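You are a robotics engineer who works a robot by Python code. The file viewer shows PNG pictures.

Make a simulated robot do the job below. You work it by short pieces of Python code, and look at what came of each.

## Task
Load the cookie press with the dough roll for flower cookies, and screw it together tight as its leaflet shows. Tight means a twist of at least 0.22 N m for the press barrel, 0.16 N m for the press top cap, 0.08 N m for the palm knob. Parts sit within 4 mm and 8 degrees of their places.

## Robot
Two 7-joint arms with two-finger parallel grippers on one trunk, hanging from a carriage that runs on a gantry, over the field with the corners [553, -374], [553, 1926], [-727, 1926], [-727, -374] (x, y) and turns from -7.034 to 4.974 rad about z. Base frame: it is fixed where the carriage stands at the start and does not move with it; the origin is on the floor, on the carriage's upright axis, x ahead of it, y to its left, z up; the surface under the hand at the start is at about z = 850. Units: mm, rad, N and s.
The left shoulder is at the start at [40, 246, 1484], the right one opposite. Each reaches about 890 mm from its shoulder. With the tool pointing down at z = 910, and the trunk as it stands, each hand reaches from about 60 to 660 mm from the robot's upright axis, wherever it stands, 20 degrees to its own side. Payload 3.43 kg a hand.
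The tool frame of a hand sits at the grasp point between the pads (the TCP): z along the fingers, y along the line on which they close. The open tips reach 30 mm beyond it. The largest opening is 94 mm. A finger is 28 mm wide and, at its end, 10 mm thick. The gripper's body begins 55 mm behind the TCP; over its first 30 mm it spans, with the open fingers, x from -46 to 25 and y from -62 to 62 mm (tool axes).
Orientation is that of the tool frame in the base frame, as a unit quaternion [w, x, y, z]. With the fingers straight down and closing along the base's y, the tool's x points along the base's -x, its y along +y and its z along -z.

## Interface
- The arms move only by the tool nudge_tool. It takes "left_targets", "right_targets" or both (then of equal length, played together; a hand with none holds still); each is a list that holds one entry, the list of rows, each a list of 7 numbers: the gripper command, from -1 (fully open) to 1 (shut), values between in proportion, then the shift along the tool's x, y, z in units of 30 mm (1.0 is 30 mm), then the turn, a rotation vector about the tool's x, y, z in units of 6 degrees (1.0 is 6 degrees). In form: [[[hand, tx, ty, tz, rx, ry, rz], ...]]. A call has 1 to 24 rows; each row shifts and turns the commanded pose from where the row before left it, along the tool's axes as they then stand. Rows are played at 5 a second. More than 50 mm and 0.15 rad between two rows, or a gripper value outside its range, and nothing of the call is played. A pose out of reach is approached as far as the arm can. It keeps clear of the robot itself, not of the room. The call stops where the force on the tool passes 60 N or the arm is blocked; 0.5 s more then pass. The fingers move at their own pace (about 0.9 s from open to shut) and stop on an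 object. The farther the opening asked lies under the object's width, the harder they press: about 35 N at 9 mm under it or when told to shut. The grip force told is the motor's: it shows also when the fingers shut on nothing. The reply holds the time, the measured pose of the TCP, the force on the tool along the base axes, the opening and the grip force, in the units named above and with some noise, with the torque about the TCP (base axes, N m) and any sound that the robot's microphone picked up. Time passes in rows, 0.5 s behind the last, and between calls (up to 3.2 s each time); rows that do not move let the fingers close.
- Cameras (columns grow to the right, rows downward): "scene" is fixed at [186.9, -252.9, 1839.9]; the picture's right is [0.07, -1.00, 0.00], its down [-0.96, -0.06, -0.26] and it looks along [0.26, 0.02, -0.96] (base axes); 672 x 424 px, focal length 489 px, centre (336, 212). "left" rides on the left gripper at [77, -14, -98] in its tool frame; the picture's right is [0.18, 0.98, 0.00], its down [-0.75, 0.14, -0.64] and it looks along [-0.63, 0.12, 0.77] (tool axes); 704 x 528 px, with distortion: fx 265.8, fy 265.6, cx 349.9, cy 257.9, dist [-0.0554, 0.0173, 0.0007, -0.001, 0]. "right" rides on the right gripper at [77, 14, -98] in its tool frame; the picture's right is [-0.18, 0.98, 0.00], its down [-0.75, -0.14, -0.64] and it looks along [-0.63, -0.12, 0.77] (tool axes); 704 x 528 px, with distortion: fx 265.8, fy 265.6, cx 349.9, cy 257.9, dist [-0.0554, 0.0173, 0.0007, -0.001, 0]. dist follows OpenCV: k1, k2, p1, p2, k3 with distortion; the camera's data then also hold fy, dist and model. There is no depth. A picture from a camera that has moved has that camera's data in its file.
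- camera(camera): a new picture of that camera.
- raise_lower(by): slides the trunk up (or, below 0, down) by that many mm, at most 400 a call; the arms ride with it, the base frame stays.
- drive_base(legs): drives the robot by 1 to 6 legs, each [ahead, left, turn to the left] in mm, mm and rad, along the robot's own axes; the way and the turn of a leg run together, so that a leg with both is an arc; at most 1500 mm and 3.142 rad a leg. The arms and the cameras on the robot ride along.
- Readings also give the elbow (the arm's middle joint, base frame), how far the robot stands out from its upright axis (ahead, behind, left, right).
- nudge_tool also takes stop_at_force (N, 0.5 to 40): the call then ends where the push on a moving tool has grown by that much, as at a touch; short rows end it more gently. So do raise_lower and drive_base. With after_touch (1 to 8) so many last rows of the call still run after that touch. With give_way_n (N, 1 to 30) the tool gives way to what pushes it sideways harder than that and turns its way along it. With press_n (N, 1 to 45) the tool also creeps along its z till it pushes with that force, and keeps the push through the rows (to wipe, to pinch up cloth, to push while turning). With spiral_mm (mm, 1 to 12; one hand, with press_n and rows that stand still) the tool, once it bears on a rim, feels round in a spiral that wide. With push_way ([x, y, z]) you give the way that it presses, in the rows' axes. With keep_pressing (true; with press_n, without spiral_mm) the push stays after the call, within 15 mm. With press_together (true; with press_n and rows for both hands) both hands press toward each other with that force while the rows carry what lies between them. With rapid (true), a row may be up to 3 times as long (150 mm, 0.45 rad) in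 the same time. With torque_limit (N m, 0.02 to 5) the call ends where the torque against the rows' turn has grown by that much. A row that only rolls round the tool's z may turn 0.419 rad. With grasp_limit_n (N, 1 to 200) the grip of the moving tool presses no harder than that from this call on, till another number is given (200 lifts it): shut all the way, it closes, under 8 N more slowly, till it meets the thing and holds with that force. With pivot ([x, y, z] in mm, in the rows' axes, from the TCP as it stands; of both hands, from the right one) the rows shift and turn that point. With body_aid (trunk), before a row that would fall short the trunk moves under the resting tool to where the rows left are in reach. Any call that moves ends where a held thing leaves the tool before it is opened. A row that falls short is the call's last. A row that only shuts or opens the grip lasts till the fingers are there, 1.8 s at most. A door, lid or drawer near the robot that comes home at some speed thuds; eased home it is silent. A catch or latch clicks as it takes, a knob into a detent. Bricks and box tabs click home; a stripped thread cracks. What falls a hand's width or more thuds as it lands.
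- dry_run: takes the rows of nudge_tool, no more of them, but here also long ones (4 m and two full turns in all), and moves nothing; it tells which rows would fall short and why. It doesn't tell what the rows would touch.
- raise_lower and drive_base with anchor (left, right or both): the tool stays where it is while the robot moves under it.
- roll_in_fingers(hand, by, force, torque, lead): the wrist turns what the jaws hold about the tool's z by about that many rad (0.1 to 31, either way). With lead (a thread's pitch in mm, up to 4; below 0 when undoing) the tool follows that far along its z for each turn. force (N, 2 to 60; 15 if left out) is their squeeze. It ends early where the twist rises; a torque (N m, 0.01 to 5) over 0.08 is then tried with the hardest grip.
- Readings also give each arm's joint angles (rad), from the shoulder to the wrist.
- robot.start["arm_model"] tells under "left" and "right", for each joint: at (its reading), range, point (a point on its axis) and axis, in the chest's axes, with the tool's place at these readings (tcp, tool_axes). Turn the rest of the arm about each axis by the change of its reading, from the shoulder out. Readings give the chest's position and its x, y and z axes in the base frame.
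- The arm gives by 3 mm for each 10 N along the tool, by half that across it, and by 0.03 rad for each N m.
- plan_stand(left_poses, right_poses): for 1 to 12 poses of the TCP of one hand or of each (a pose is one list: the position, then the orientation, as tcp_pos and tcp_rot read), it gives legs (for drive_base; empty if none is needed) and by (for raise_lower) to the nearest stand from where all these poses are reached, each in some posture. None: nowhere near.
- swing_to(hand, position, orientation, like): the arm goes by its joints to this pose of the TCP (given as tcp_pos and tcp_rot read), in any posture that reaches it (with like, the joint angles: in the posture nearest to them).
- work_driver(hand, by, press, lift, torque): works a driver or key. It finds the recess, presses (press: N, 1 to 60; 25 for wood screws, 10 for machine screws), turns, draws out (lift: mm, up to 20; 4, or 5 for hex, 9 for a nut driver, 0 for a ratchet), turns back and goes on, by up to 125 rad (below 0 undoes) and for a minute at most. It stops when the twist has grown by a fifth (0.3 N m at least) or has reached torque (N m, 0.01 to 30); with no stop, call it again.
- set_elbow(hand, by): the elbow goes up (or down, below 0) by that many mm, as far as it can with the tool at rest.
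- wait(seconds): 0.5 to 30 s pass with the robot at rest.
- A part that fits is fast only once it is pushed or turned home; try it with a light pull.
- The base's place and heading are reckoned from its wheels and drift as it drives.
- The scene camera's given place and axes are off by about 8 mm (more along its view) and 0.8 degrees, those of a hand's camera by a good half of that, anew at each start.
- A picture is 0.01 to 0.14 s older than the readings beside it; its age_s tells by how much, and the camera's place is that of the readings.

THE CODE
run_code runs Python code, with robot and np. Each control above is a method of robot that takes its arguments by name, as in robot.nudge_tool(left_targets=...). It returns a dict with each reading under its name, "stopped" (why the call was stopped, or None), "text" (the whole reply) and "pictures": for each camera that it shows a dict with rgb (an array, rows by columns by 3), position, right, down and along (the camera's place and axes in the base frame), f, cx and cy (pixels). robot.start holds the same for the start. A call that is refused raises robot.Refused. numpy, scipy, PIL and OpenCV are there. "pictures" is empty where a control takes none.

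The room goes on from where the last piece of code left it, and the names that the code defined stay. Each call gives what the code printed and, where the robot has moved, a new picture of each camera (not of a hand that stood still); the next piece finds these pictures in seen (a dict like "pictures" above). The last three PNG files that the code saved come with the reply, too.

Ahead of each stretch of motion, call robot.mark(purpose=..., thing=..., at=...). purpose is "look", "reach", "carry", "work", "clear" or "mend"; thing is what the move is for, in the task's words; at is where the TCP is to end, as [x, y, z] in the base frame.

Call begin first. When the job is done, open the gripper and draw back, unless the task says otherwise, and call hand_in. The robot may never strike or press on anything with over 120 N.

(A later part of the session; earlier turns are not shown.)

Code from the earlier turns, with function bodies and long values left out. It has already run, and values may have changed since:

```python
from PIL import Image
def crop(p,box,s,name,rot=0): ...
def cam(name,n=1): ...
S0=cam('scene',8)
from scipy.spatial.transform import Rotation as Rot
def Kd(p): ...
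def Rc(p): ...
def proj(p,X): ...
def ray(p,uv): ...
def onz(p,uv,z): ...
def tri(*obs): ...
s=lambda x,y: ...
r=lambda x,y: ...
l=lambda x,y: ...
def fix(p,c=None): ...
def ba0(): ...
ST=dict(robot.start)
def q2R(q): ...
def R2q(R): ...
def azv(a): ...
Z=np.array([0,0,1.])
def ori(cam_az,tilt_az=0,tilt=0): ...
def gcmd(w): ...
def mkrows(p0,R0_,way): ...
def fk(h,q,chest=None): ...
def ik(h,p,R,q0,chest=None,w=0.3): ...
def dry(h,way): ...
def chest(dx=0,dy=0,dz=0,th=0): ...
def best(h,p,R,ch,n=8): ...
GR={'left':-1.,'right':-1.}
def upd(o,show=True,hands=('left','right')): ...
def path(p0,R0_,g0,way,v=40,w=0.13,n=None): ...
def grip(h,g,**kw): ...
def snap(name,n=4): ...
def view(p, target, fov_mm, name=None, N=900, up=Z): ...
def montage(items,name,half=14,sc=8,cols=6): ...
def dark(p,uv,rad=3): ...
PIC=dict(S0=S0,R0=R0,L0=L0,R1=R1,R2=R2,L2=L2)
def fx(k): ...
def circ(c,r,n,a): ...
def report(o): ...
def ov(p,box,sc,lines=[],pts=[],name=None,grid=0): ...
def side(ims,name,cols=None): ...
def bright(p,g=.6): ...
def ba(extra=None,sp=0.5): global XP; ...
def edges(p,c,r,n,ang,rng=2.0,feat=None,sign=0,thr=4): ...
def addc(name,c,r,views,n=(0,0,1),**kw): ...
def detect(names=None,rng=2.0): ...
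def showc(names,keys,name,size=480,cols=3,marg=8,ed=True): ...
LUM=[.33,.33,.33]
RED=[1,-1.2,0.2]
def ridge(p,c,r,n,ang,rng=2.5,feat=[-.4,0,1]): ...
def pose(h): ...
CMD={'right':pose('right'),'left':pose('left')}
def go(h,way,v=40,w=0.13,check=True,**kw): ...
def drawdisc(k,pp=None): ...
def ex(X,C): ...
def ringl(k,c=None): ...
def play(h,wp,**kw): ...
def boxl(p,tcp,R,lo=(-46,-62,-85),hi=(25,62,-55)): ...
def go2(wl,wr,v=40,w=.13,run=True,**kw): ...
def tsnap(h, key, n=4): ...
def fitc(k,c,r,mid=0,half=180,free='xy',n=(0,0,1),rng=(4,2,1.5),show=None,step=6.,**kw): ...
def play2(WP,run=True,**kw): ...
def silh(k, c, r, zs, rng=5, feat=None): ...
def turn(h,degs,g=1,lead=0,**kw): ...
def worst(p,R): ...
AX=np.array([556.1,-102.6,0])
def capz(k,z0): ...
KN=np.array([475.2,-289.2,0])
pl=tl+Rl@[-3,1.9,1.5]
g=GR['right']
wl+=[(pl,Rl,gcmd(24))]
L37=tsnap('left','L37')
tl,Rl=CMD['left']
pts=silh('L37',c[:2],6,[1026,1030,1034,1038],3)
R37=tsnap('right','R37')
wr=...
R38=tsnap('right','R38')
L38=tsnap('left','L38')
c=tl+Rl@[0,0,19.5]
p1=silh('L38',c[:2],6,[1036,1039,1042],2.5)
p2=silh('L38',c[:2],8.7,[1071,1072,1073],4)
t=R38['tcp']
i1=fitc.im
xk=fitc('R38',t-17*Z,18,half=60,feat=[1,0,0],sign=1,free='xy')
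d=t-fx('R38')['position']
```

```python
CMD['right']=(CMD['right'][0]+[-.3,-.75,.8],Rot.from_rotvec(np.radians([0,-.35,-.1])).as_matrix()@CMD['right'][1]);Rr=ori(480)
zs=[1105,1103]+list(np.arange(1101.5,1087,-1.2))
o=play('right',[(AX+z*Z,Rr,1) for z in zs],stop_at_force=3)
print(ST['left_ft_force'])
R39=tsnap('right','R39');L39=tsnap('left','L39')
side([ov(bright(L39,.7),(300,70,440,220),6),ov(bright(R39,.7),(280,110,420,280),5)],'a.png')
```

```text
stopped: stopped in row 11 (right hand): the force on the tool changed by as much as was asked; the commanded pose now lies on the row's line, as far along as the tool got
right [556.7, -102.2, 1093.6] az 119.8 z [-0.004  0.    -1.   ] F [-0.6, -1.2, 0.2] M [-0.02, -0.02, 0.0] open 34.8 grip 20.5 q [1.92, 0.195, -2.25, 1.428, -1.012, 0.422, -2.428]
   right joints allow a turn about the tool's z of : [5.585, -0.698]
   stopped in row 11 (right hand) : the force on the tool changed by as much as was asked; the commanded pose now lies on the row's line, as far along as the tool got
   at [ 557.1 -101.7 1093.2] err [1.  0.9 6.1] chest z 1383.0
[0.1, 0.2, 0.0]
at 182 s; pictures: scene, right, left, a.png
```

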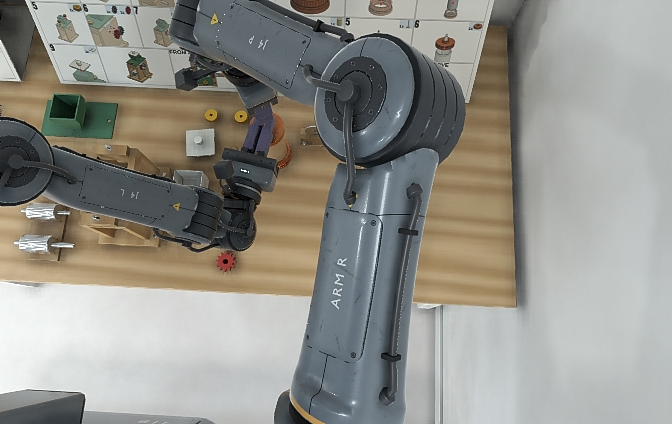

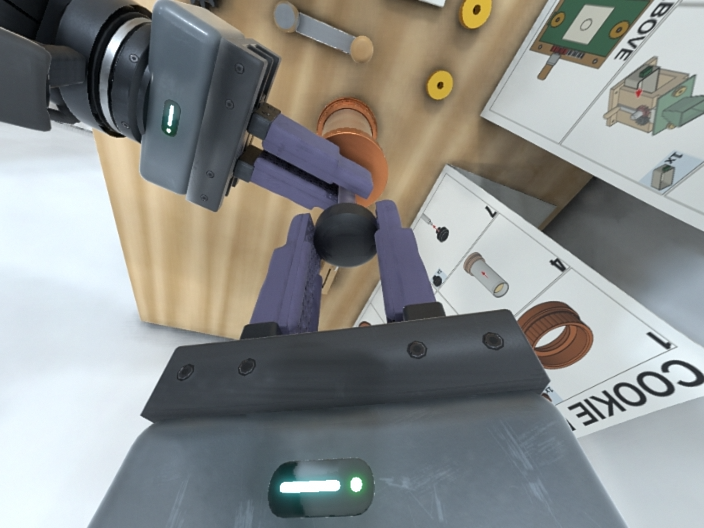

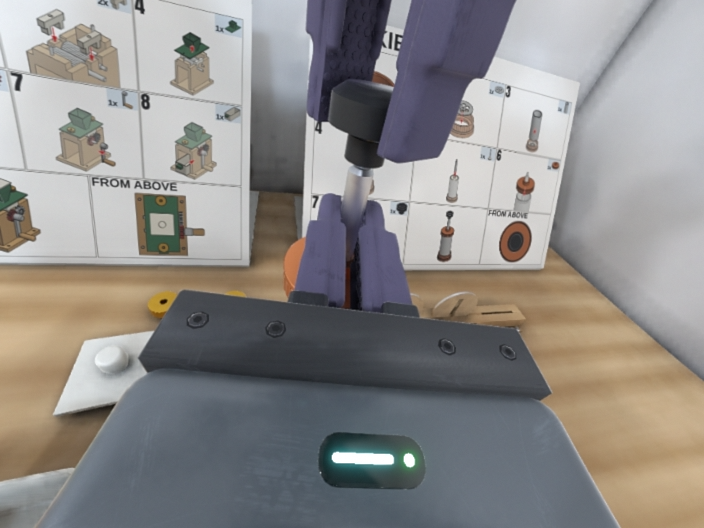

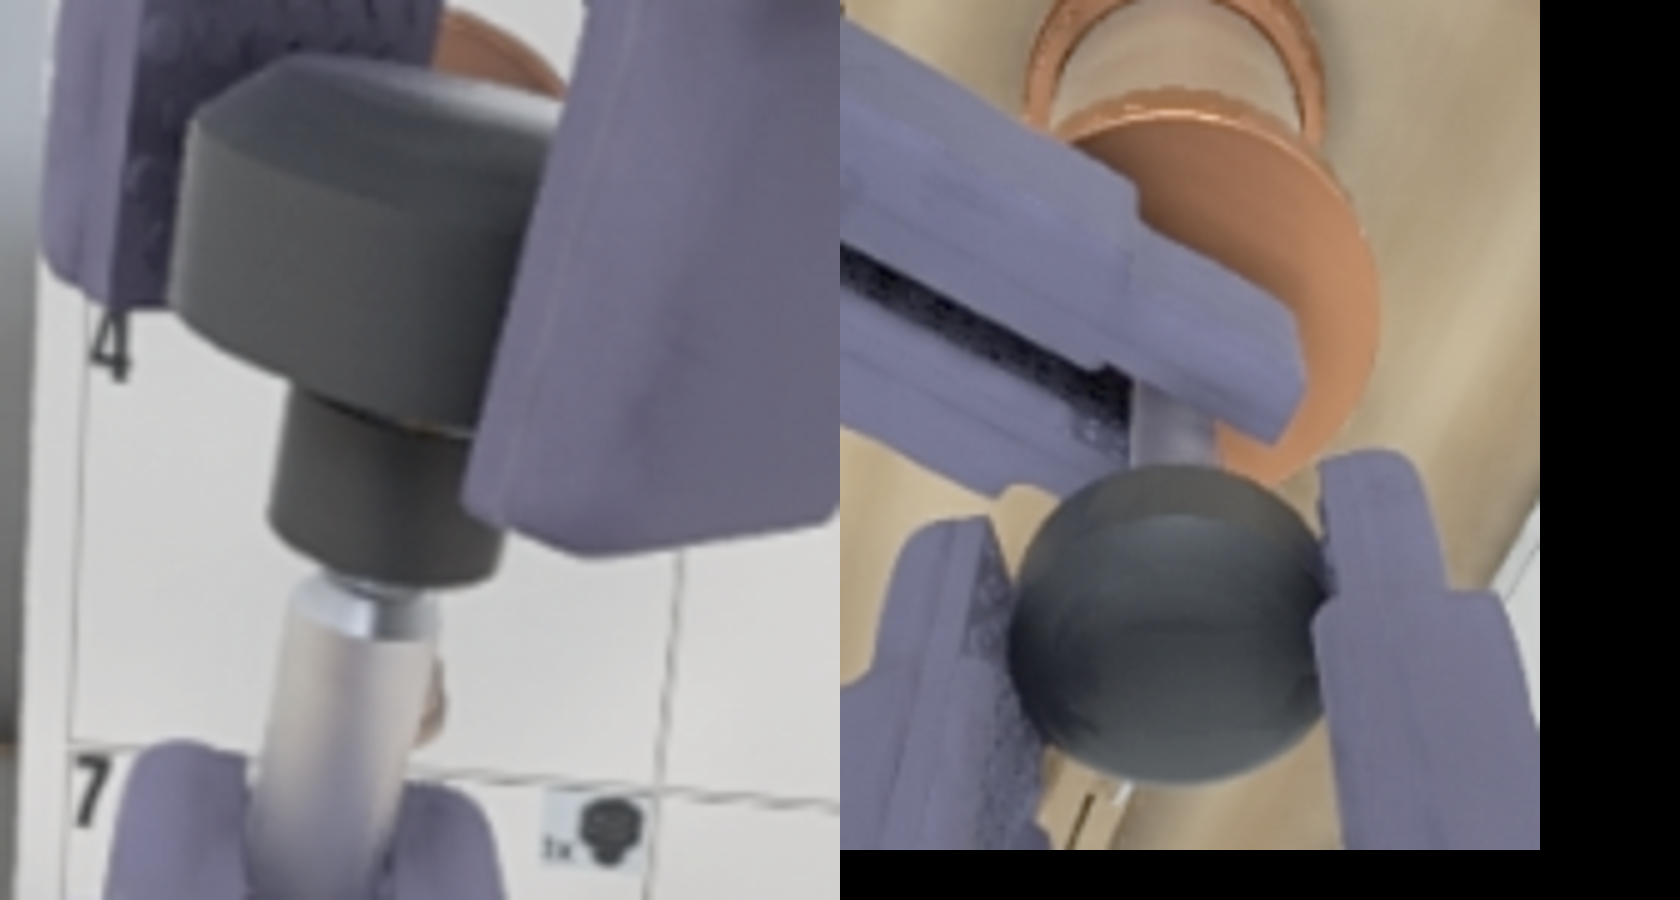

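```python
robot.mark(purpose='work',thing='palm knob',at=list(AX+1089*Z))
o=turn('right',[8]+[15]*20+[7],press_n=3,torque_limit=.11)
L40=tsnap('left','L40');R40=tsnap('right','R40')
def knobz(k,z0): return fitc(k,np.array([c[0],c[1]-.3,z0]),8.8,mid=180,half=55,feat=LUM,sign=1,free='z',rng=(5,3,2),step=8.)
a=knobz('L39',1055);b=knobz('L40',1054)
side([ov(bright(PIC[k],.7),(310,70,430,220),6) for k in('L39','L40')],'a.png')
```

```text
stopped: None
left [539.8, -99.8, 1014.7] az 354.5 z [ 0.981 -0.192 -0.013] F [-0.8, 1.9, 0.0] M [0.05, 0.05, 0.03] open 10.9 grip 34.5 q [1.443, -0.265, -2.573, 1.415, -0.017, -1.548, -0.578]
right [557.3, -104.0, 1091.5] az 164.8 z [-0.002  0.    -1.   ] F [-0.7, -0.8, 2.7] M [-0.18, -0.01, -0.01] open 34.8 grip 20.5 q [1.585, 0.305, -1.672, 1.29, -1.482, 0.042, 2.82]
   right joints allow a turn about the tool's z of : [0.175, -6.283]
   at [ 557.1 -102.2 1091.6]
L39 z [ 557.85 -102.63 1054.26    8.8 ] n 14 rms 0.23
L40 z [ 557.85 -102.63 1053.38    8.8 ] n 14 rms 0.47
at 187 s; pictures: scene, right, left, a.png
```

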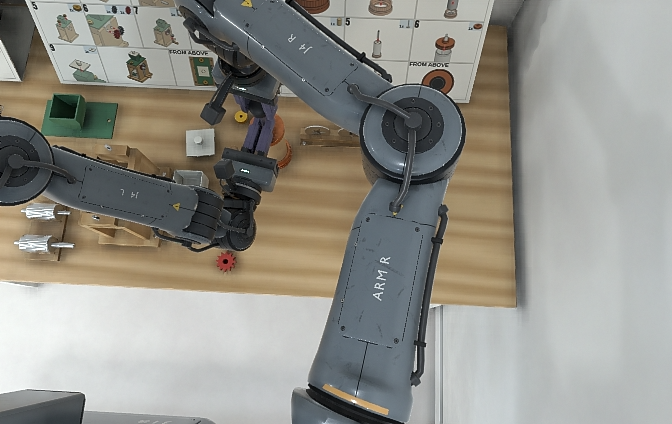

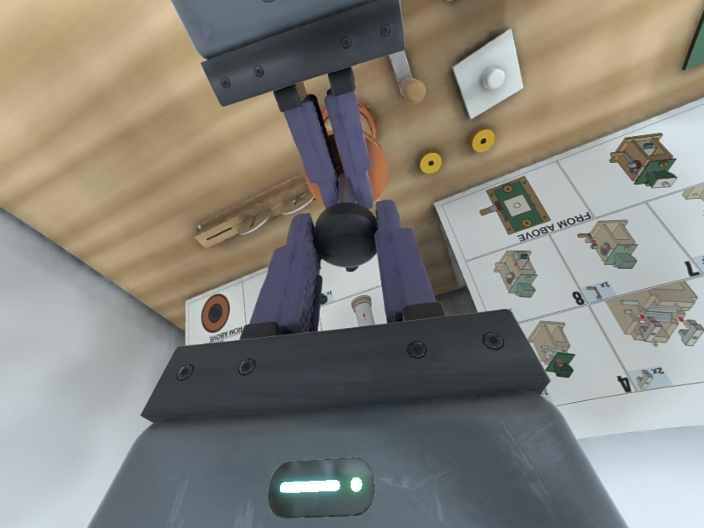

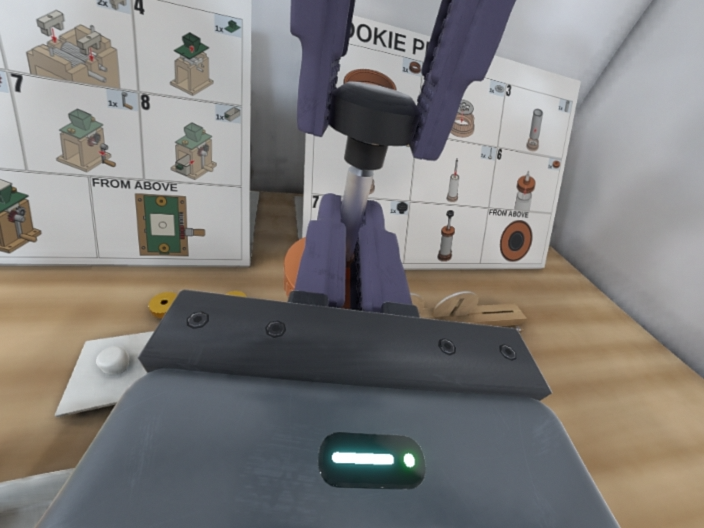

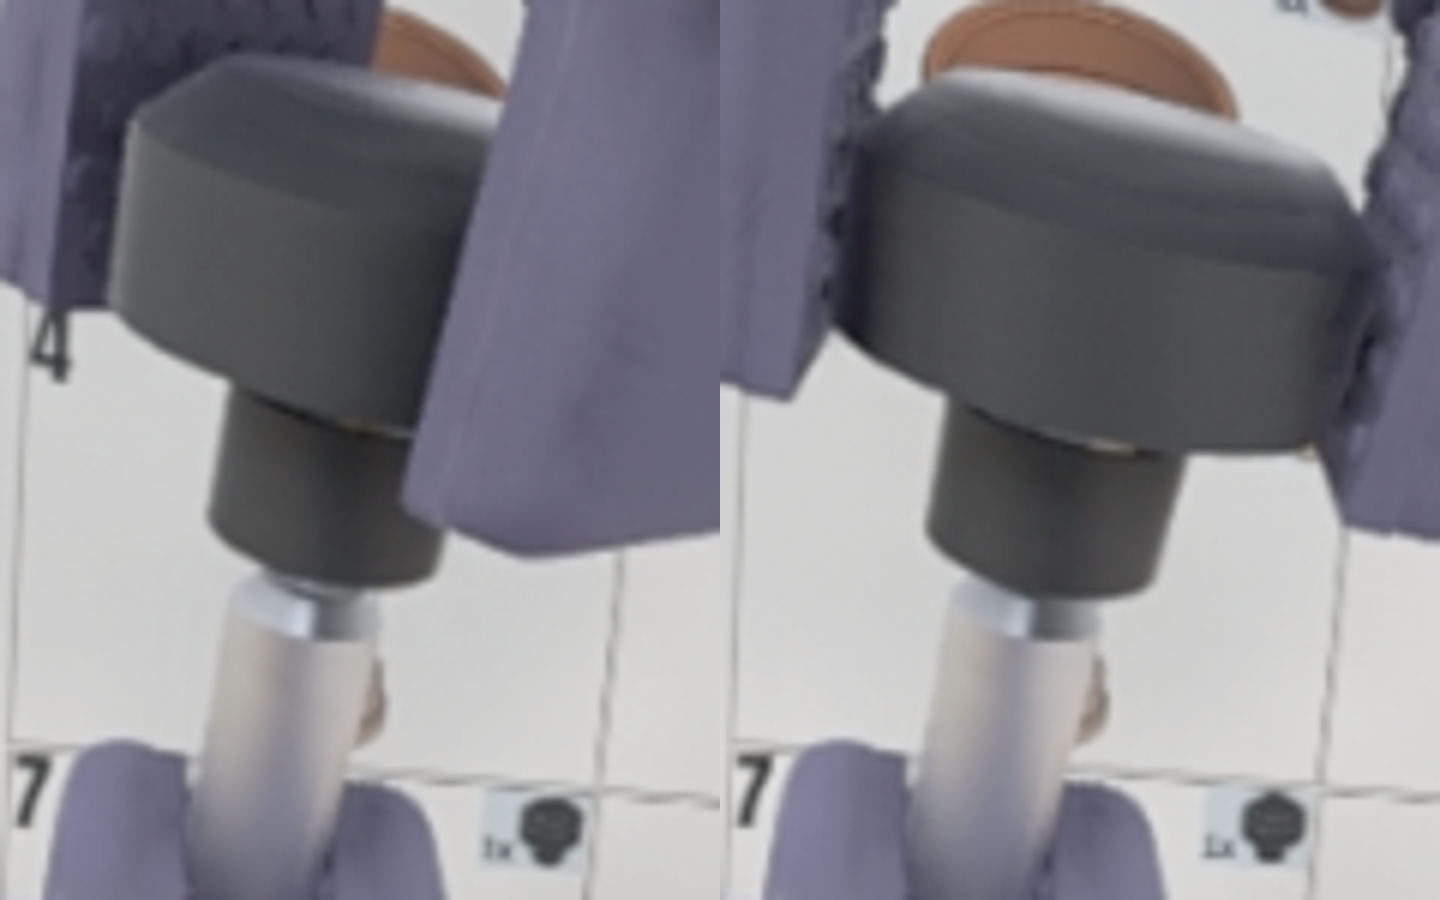

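```python
def rewind(d,az=480,op=46):
    p0,R0c=CMD['right'];g=gcmd(op);d=np.array(d,float);a0=np.degrees(np.arctan2(R0c[1,0],R0c[0,0]))%360
    def Rz(a): return R0c@Rot.from_euler('z',-(a-a0),degrees=True).as_matrix()
    wp=[(p0,R0c,g)]+path(p0,R0c,g,[(p0+d*k/3,Rz(a0+(az-a0)*k/3)) for k in(1,2,3)],w=.38)
    wp+=[(wp[-1][0],wp[-1][1],1)]
    return play('right',wp)
o=rewind([-.1,-.8,.6])
o=turn('right',[8]+[15]*20+[7],lead=1,torque_limit=.11)
L41=tsnap('left','L41');b=knobz('L41',1052.5)
```

```text
stopped: None
right [556.8, -102.4, 1092.9] az 120.2 z [ 0.002 -0.004 -1.   ] F [-0.6, 0.5, 0.7] M [-0.02, 0.01, -0.02] open 34.8 grip 23.2 q [1.909, 0.201, -2.238, 1.429, -1.023, 0.407, -2.436]
   right joints allow a turn about the tool's z of : [5.585, -0.698]
   at [ 557.3 -101.6 1092.1] err [ 0.3  1.4 -0.1] chest z 1383.3
stopped: None
left [540.3, -99.3, 1015.8] az 21.1 z [ 0.982 -0.189 -0.011] F [-0.1, 1.1, 3.1] M [-0.1, -0.03, 0.04] open 10.9 grip 34.9 q [1.442, -0.267, -2.576, 1.412, -0.016, -1.55, -0.572]
right [556.9, -102.1, 1092.7] az 164.9 z [-0.003 -0.004 -1.   ] F [0.6, -2.2, 0.8] M [-0.06, -0.05, 0.0] open 34.8 grip 22.3 q [1.733, 0.276, -1.934, 1.351, -1.297, 0.22, 2.909]
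   right joints allow a turn about the tool's z of : [0.175, -6.283]
   at [ 556.4 -101.5 1092.6]
L41 z [ 557.85 -102.63 1052.53    8.8 ] n 14 rms 0.24
at 198 s; pictures: scene, left
```

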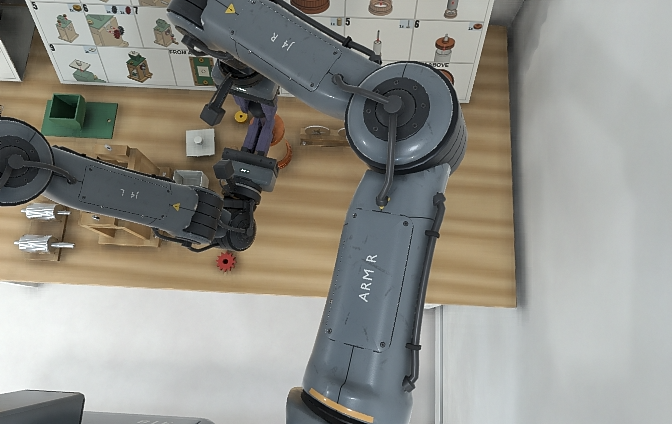

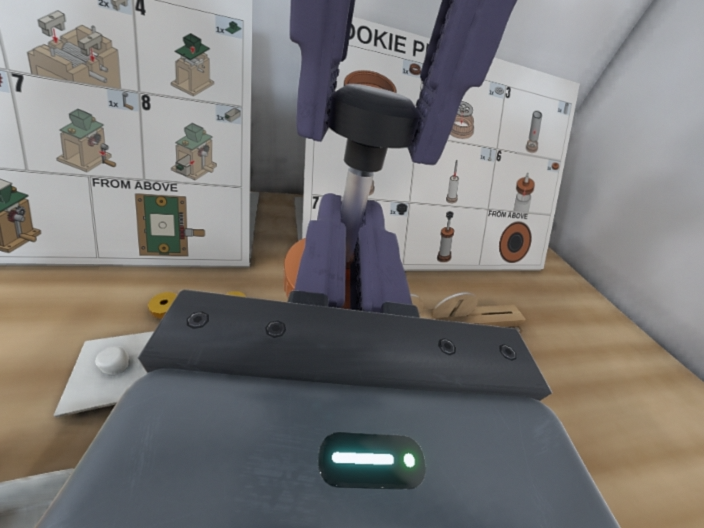

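```python
o=rewind([0,-.3,0])
o=turn('right',[8]+[14]*21+[8],lead=1,torque_limit=.11)
L42=tsnap('left','L42');b=knobz('L42',1051.7)
side([ov(bright(PIC[k],.7),(310,70,430,220),6) for k in('L41','L42')],'a.png')
```

```text
stopped: None
right [557.1, -102.3, 1093.3] az 120.0 z [ 0.     0.004 -1.   ] F [0.3, -0.1, -0.1] M [-0.03, -0.03, -0.01] open 34.8 grip 22.9 q [1.918, 0.199, -2.25, 1.433, -1.007, 0.417, -2.429]
   right joints allow a turn about the tool's z of : [5.585, -0.698]
   at [ 557.4 -101.1 1093.2] err [1.  0.7 0.6] chest z 1382.8
stopped: None
left [540.0, -98.6, 1014.1] az 10.4 z [ 0.981 -0.192 -0.01 ] F [-0.2, 0.1, 1.7] M [0.02, -0.01, 0.03] open 10.9 grip 35.1 q [1.445, -0.265, -2.573, 1.415, -0.017, -1.55, -0.574]
right [556.7, -102.7, 1092.6] az 169.9 z [-0.002 -0.002 -1.   ] F [0.2, -0.7, 0.5] M [-0.03, 0.0, 0.0] open 34.8 grip 22.5 q [1.74, 0.279, -1.941, 1.356, -1.29, 0.227, 2.827]
   right joints allow a turn about the tool's z of : [0.175, -6.109]
   at [ 556.2 -101.6 1092.7]
L42 z [ 557.85 -102.63 1050.22    8.8 ] n 8 rms 0.42
at 209 s; pictures: scene, right, left, a.png
```

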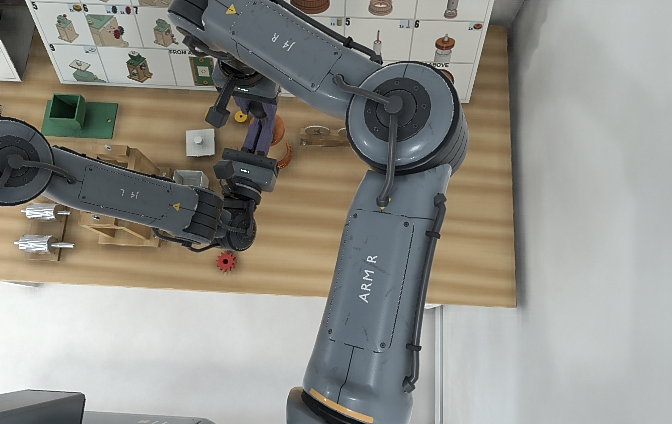

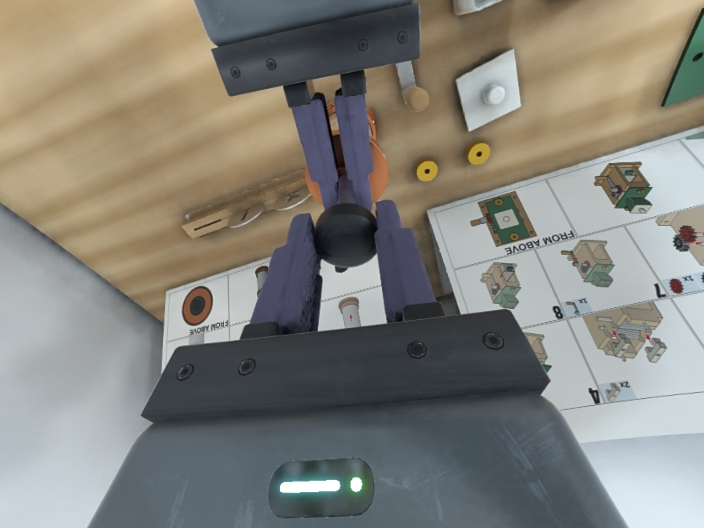

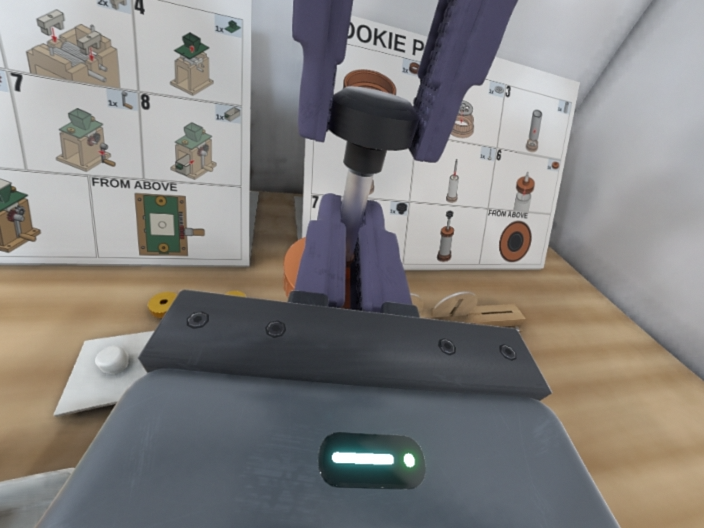

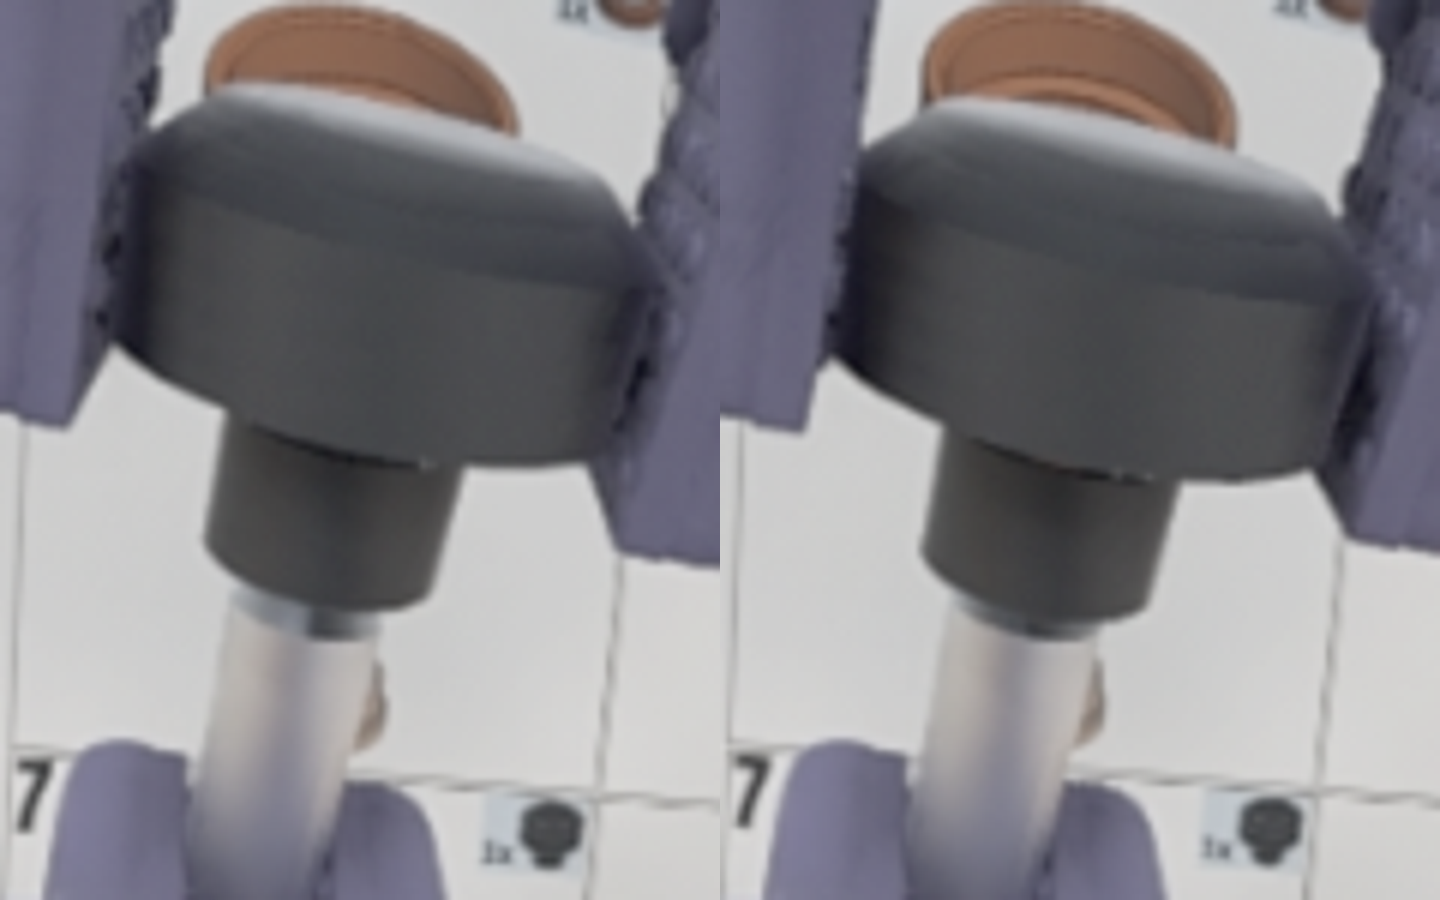

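```python
o=rewind([0,0,0],az=470)
o=turn('right',[7]+[12]*8+[5]*15,lead=1,torque_limit=.11)
L43=tsnap('left','L43')
side([ov(bright(PIC[k],.7),(310,70,430,220),6) for k in('L42','L43')],'a.png')
```

```text
stopped: None
right [557.7, -102.9, 1093.6] az 110.0 z [-0.002  0.001 -1.   ] F [0.7, 0.3, -0.8] M [0.0, -0.02, -0.03] open 34.7 grip 23.2 q [1.899, 0.211, -2.213, 1.424, -1.049, 0.398, -2.278]
   right joints allow a turn about the tool's z of : [5.411, -0.873]
   at [ 557.6 -102.5 1093.2] err [ 1.4 -0.9  0.5] chest z 1382.3
stopped: stopped in row 15 (right hand): the torque grew by the amount asked; the commanded pose is now the measured one
left [539.8, -98.5, 1014.0] az 5.8 z [ 0.981 -0.191 -0.014] F [-0.5, -0.2, 0.3] M [-0.02, 0.01, 0.09] open 10.9 grip 34.9 q [1.443, -0.265, -2.573, 1.415, -0.017, -1.55, -0.576]
right [558.0, -102.9, 1093.2] az 341.0 z [-0.001 -0.004 -1.   ] F [0.2, -0.2, 0.2] M [-0.05, -0.03, -0.09] open 34.7 grip 22.7 q [1.785, 0.26, -2.019, 1.372, -1.229, 0.279, -0.131]
   right joints allow a turn about the tool's z of : [3.142, -3.142]
   stopped in row 15 (right hand) : the torque grew by the amount asked; the commanded pose is now the measured one
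   at [ 556.9 -102.6 1092.9]
at 217 s; pictures: scene, right, left, a.png
```

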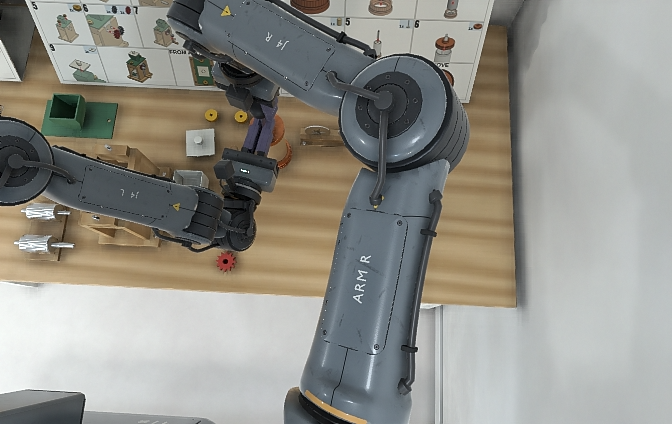

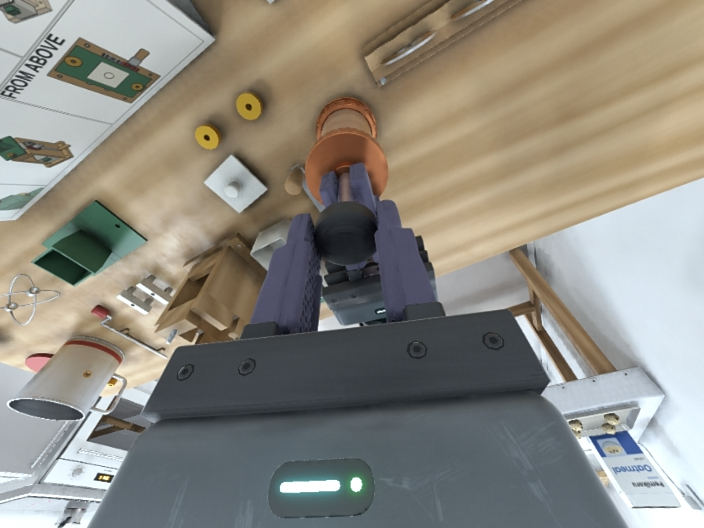

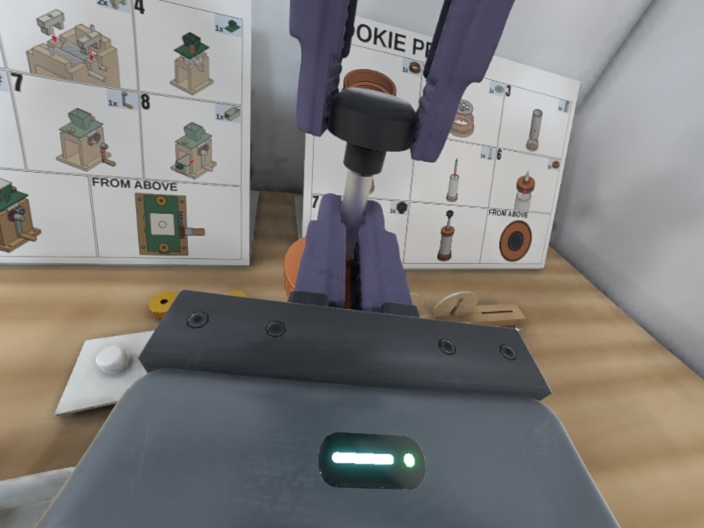

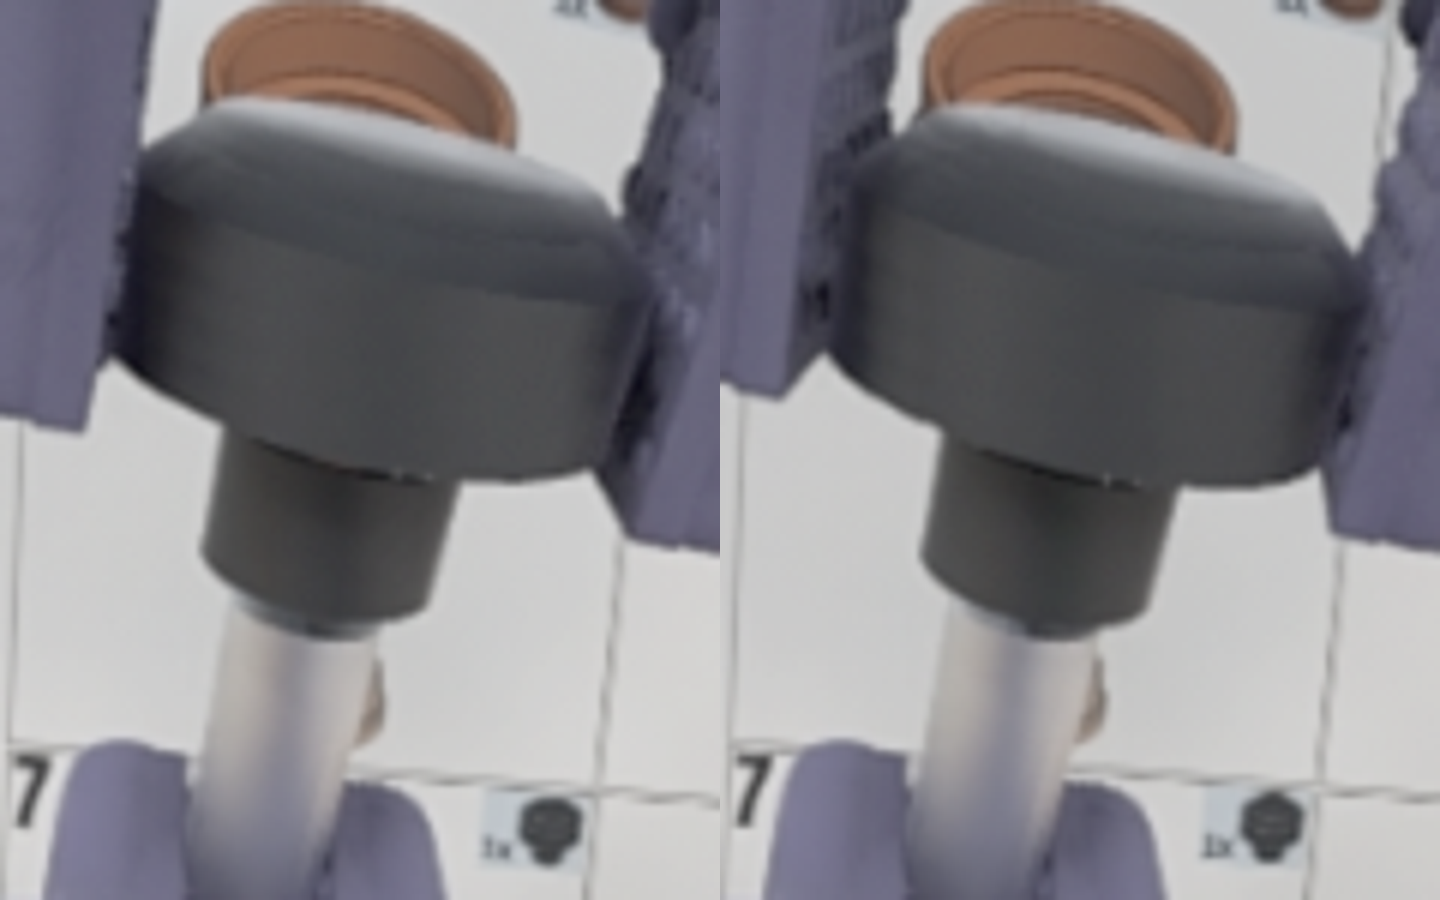

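```python
o=turn('right',[1,1,1,0,0]);print(o['text'][-150:])
```

```text
stopped: None
left [539.8, -98.4, 1013.9] az 0.6 z [ 0.98  -0.198 -0.013] F [0.3, 1.2, -1.0] M [0.02, 0.05, -0.09] open 10.9 grip 35.1 q [1.449, -0.269, -2.58, 1.419, -0.014, -1.546, -0.571]
right [558.0, -102.9, 1093.2] az 338.7 z [-0.003 -0.006 -1.   ] F [-0.4, -0.4, 1.5] M [-0.01, 0.04, 0.09] open 34.7 grip 22.9 q [1.78, 0.262, -2.011, 1.37, -1.237, 0.274, -0.089]
   left_mean force : [-0.33, 0.79, 0.38]
   right_mean force : [0.0, -0.79, 0.36]
   right joints allow a turn about the tool's z of : [3.142, -3.142]
   at [ 557.3 -102.3 1092.7]
.0]
stands out: [651.0, 94.0, 317.0, 388.0]
chest position: [0.2, -0.3, 1383.1]
chest axes: [[1.0, 0.0, 0.0001], [0.0, 1.0, 0.0], [-0.0001, 0.0, 1.0]]
at 219 s; pictures: scene
```

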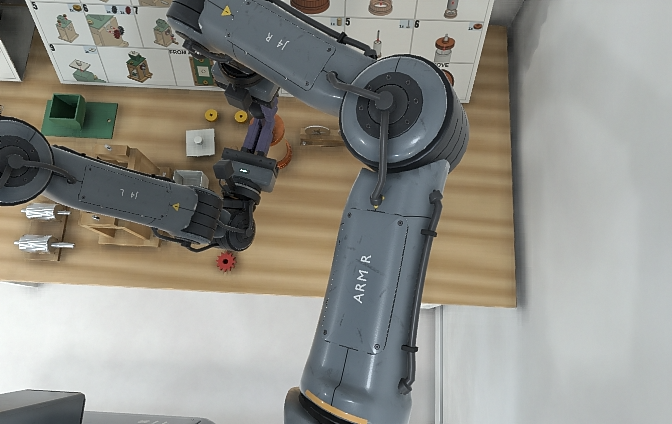

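```python
o=turn('right',[1.5]*4);print(o['text'][-150:])
o=upd(robot.wait(seconds=.5))
```

```text
stopped: None
left [540.0, -98.4, 1013.9] az 6.8 z [ 0.98  -0.2   -0.012] F [0.9, 1.2, 0.5] M [0.01, 0.04, -0.14] open 10.9 grip 35.2 q [1.449, -0.267, -2.58, 1.419, -0.014, -1.545, -0.571]
right [557.3, -102.5, 1091.8] az 332.7 z [-0.005 -0.003 -1.   ] F [0.4, -1.6, 1.7] M [-0.04, -0.01, 0.14] open 34.7 grip 23.5 q [1.77, 0.265, -1.991, 1.361, -1.253, 0.264, 0.003]
   right joints allow a turn about the tool's z of : [2.967, -3.316]
   at [ 557.4 -102.8 1092.5]
.0]
stands out: [646.0, 94.0, 317.0, 388.0]
chest position: [0.3, -0.3, 1383.1]
chest axes: [[1.0, 0.0, 0.0001], [0.0, 1.0, 0.0], [-0.0001, 0.0, 1.0]]
stopped: None
left [540.1, -98.4, 1013.9] az 0.7 z [ 0.981 -0.196 -0.013] F [0.4, 0.9, 0.1] M [0.03, 0.05, -0.1] open 10.9 grip 35.3 q [1.449, -0.267, -2.58, 1.419, -0.014, -1.545, -0.571]
right [557.3, -102.6, 1091.8] az 332.7 z [-0.005 -0.003 -1.   ] F [-1.1, -1.1, 3.1] M [0.0, 0.04, 0.15] open 34.7 grip 23.2 q [1.77, 0.265, -1.991, 1.361, -1.253, 0.264, 0.003]
   left_mean force : [0.5, 0.91, 0.32]
   right_mean force : [-0.55, -0.73, 2.09]
at 220 s; pictures: scene, right
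```

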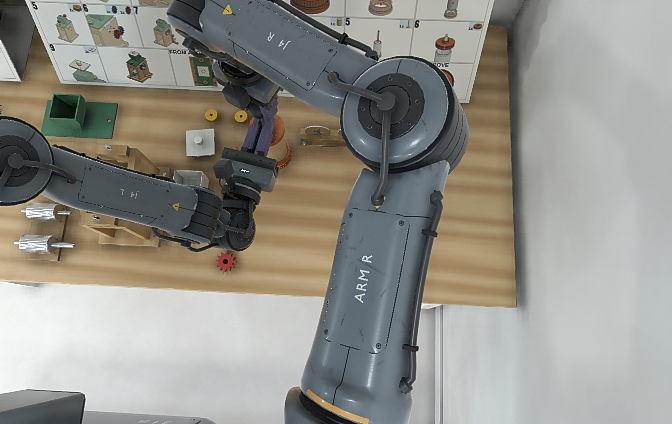

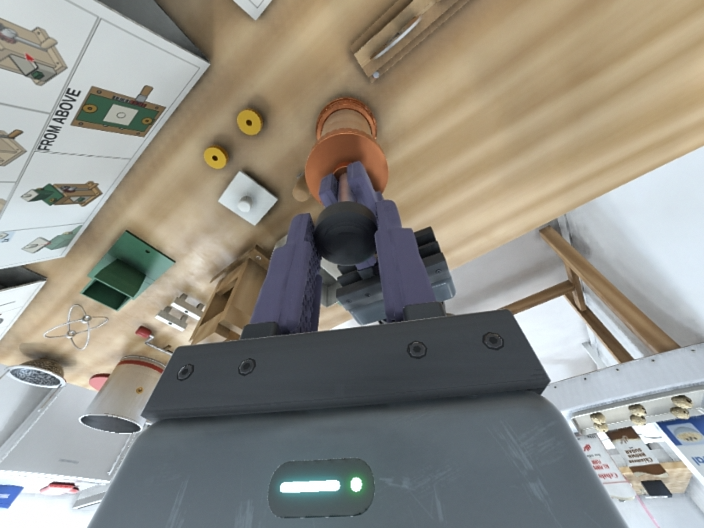

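```python
robot.mark(purpose='clear',thing='cookie press',at=[520,-240,1170])
p0,R0c=CMD['right'];pl,Rl=CMD['left']=pose('left')
wr=[(p0,R0c,gcmd(70))]*2+path(p0,R0c,gcmd(70),[(p0+45*Z,R0c,-1),((520,-240,1170),ori(320),-1)],v=28)
wl=[(pl,Rl,1),(pl,Rl,gcmd(50))]+path(pl,Rl,gcmd(50),[(pl-45*Rl[:,2]+8*Z,Rl,-1),(pl-120*Rl[:,2]+40*Z,ori(350,170,78),-1)],v=22)
o=play2({'right':wr,'left':wl})
L50=tsnap('left','L50');R50=tsnap('right','R50');S50=snap('scene',6);PIC['S50']=S50
v=view(fx('L50'),AX+990*Z,260,N=800);v2=view(fx('R50'),AX+965*Z,280,N=800)
side([Image.fromarray(v['rgb']),Image.fromarray(v2['rgb'])],'a.png')
side([ov(p,(150,95,460,290),4) for p in(S0,S50)],'b.png',1)
```

```text
10 every row is in reach
stopped: None
left [420.7, -76.9, 1056.9] az 349.9 z [ 0.966 -0.165 -0.201] F [0.0, -0.2, -0.2] M [0.01, -0.01, 0.03] open 93.9 grip 0.0 q [1.429, -0.044, -2.281, 1.906, -0.154, -1.773, -0.74]
right [519.1, -240.5, 1166.9] az 319.8 z [ 0.006  0.004 -1.   ] F [0.3, 0.7, 0.0] M [-0.01, 0.01, 0.04] open 93.8 grip 0.0 q [2.025, 0.648, -2.087, 1.7, -1.29, 0.323, 0.138]
   left joints allow a turn about the tool's z of : [2.967, -0.349]
   right joints allow a turn about the tool's z of : [2.793, -3.316]
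   right at [ 517.6 -240.1 1168.4] err [-2.4 -0.1 -1.6] [ 0.15 -0.21 -0.19] chest z 1383.1 elbow [304.0, -430.3, 1497.1]
   left at [ 421.1  -75.9 1056.1] err [-1.5 -1.8  0.1] [ 0.04 -0.28  0.29] chest z 1383.1 elbow [371.8, 209.0, 1317.4]
at 224 s; pictures: scene, right, left, a.png, b.png
```

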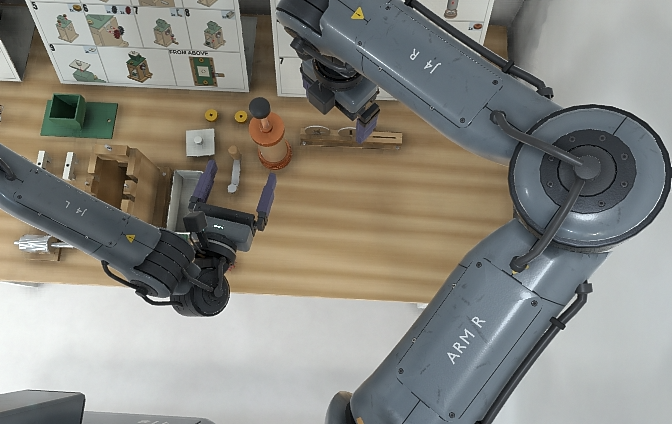

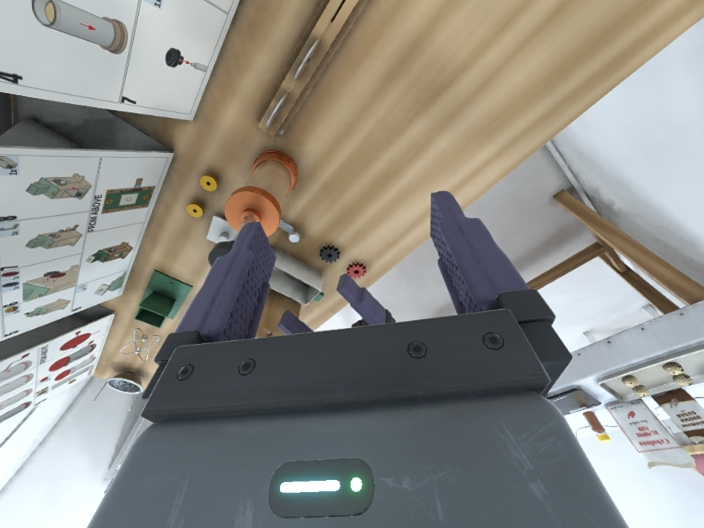

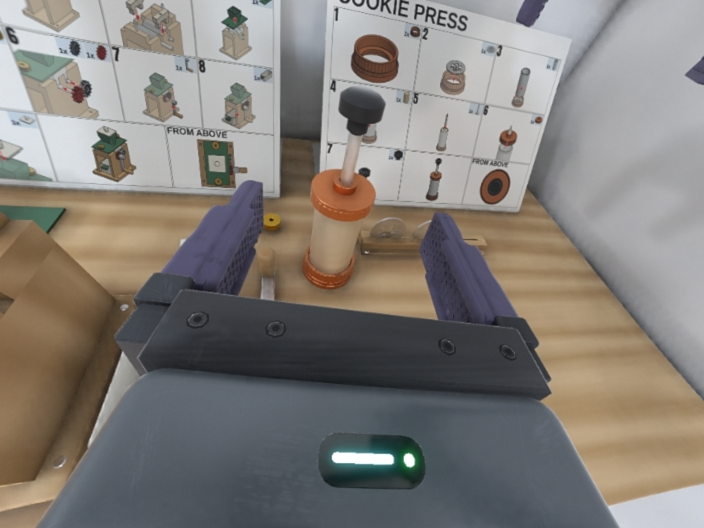

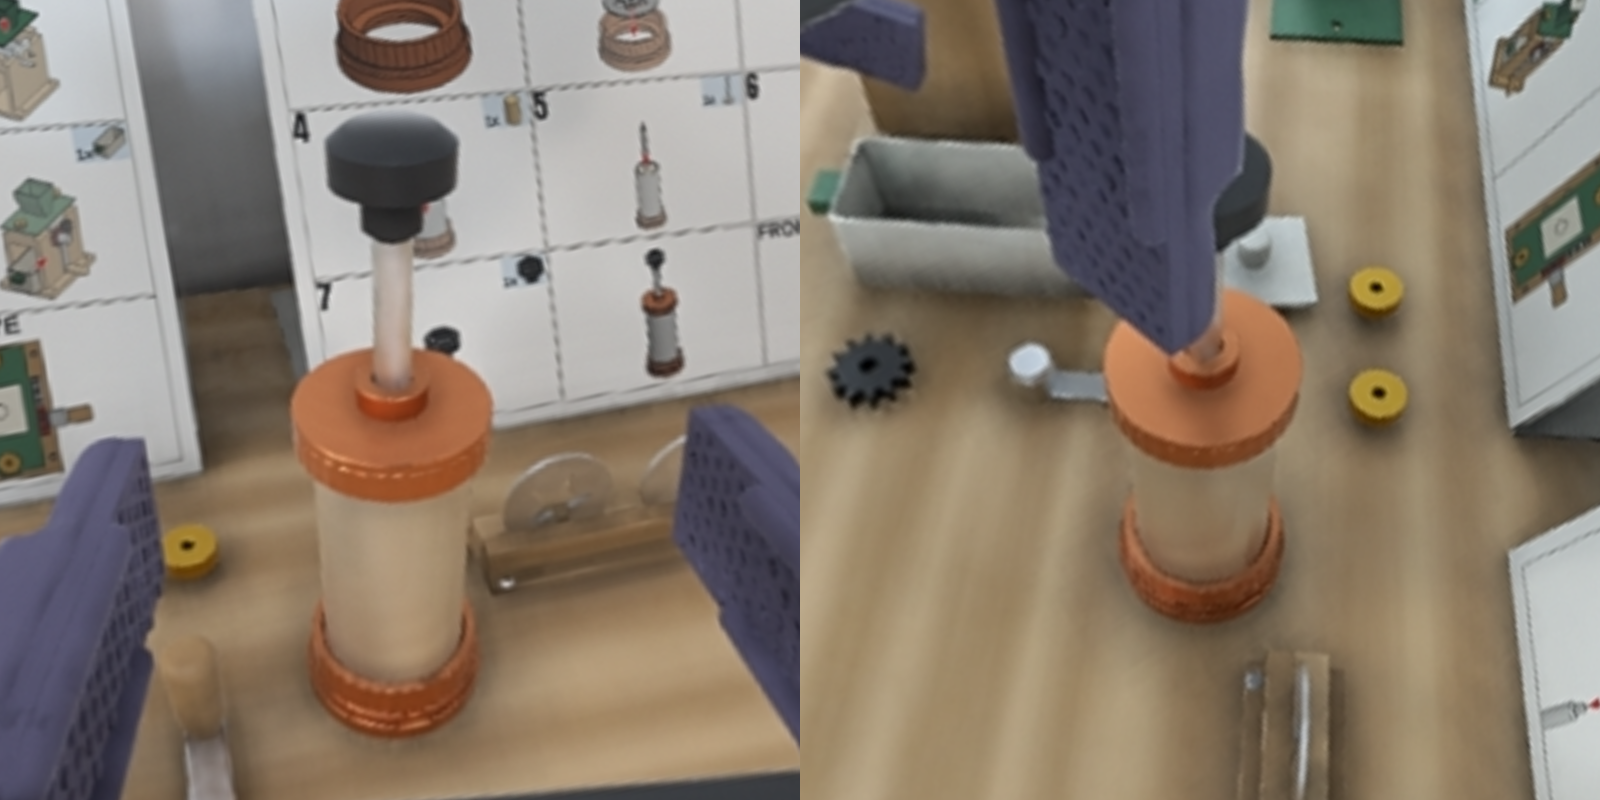

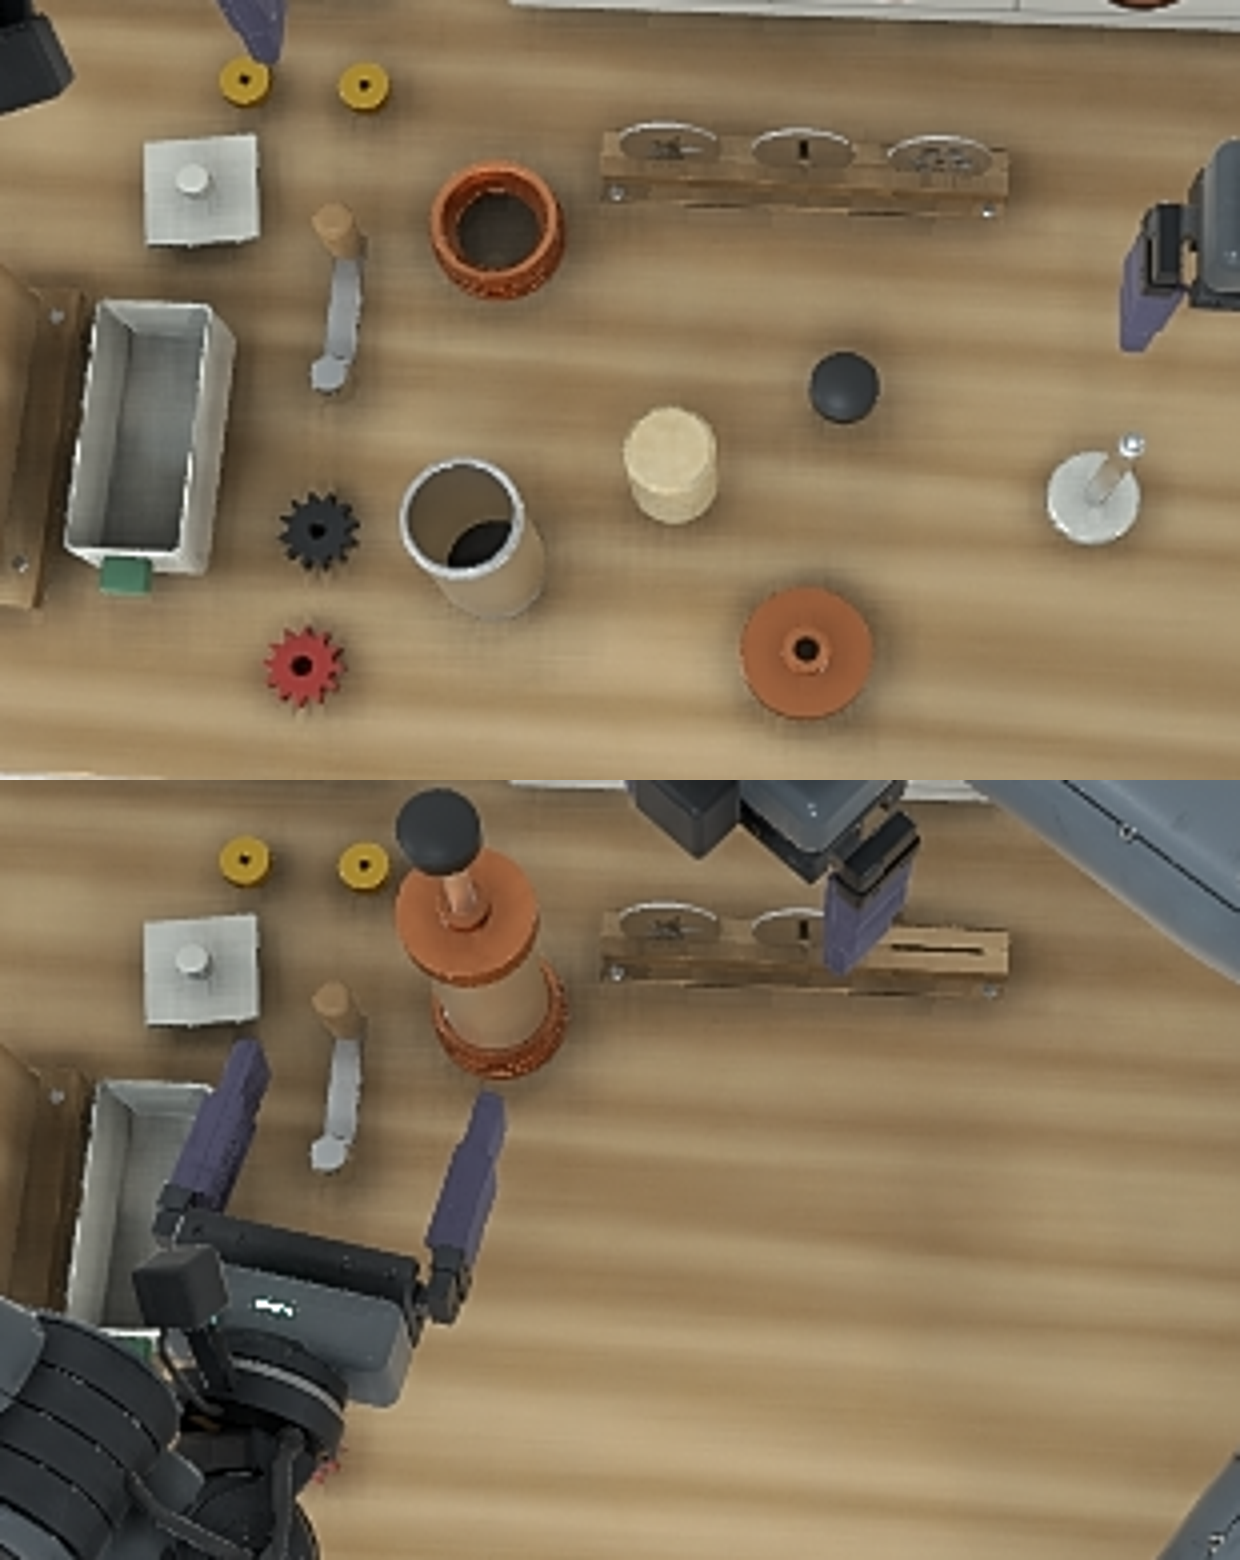

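Request:
hand_in()

```text
Handed in.
```

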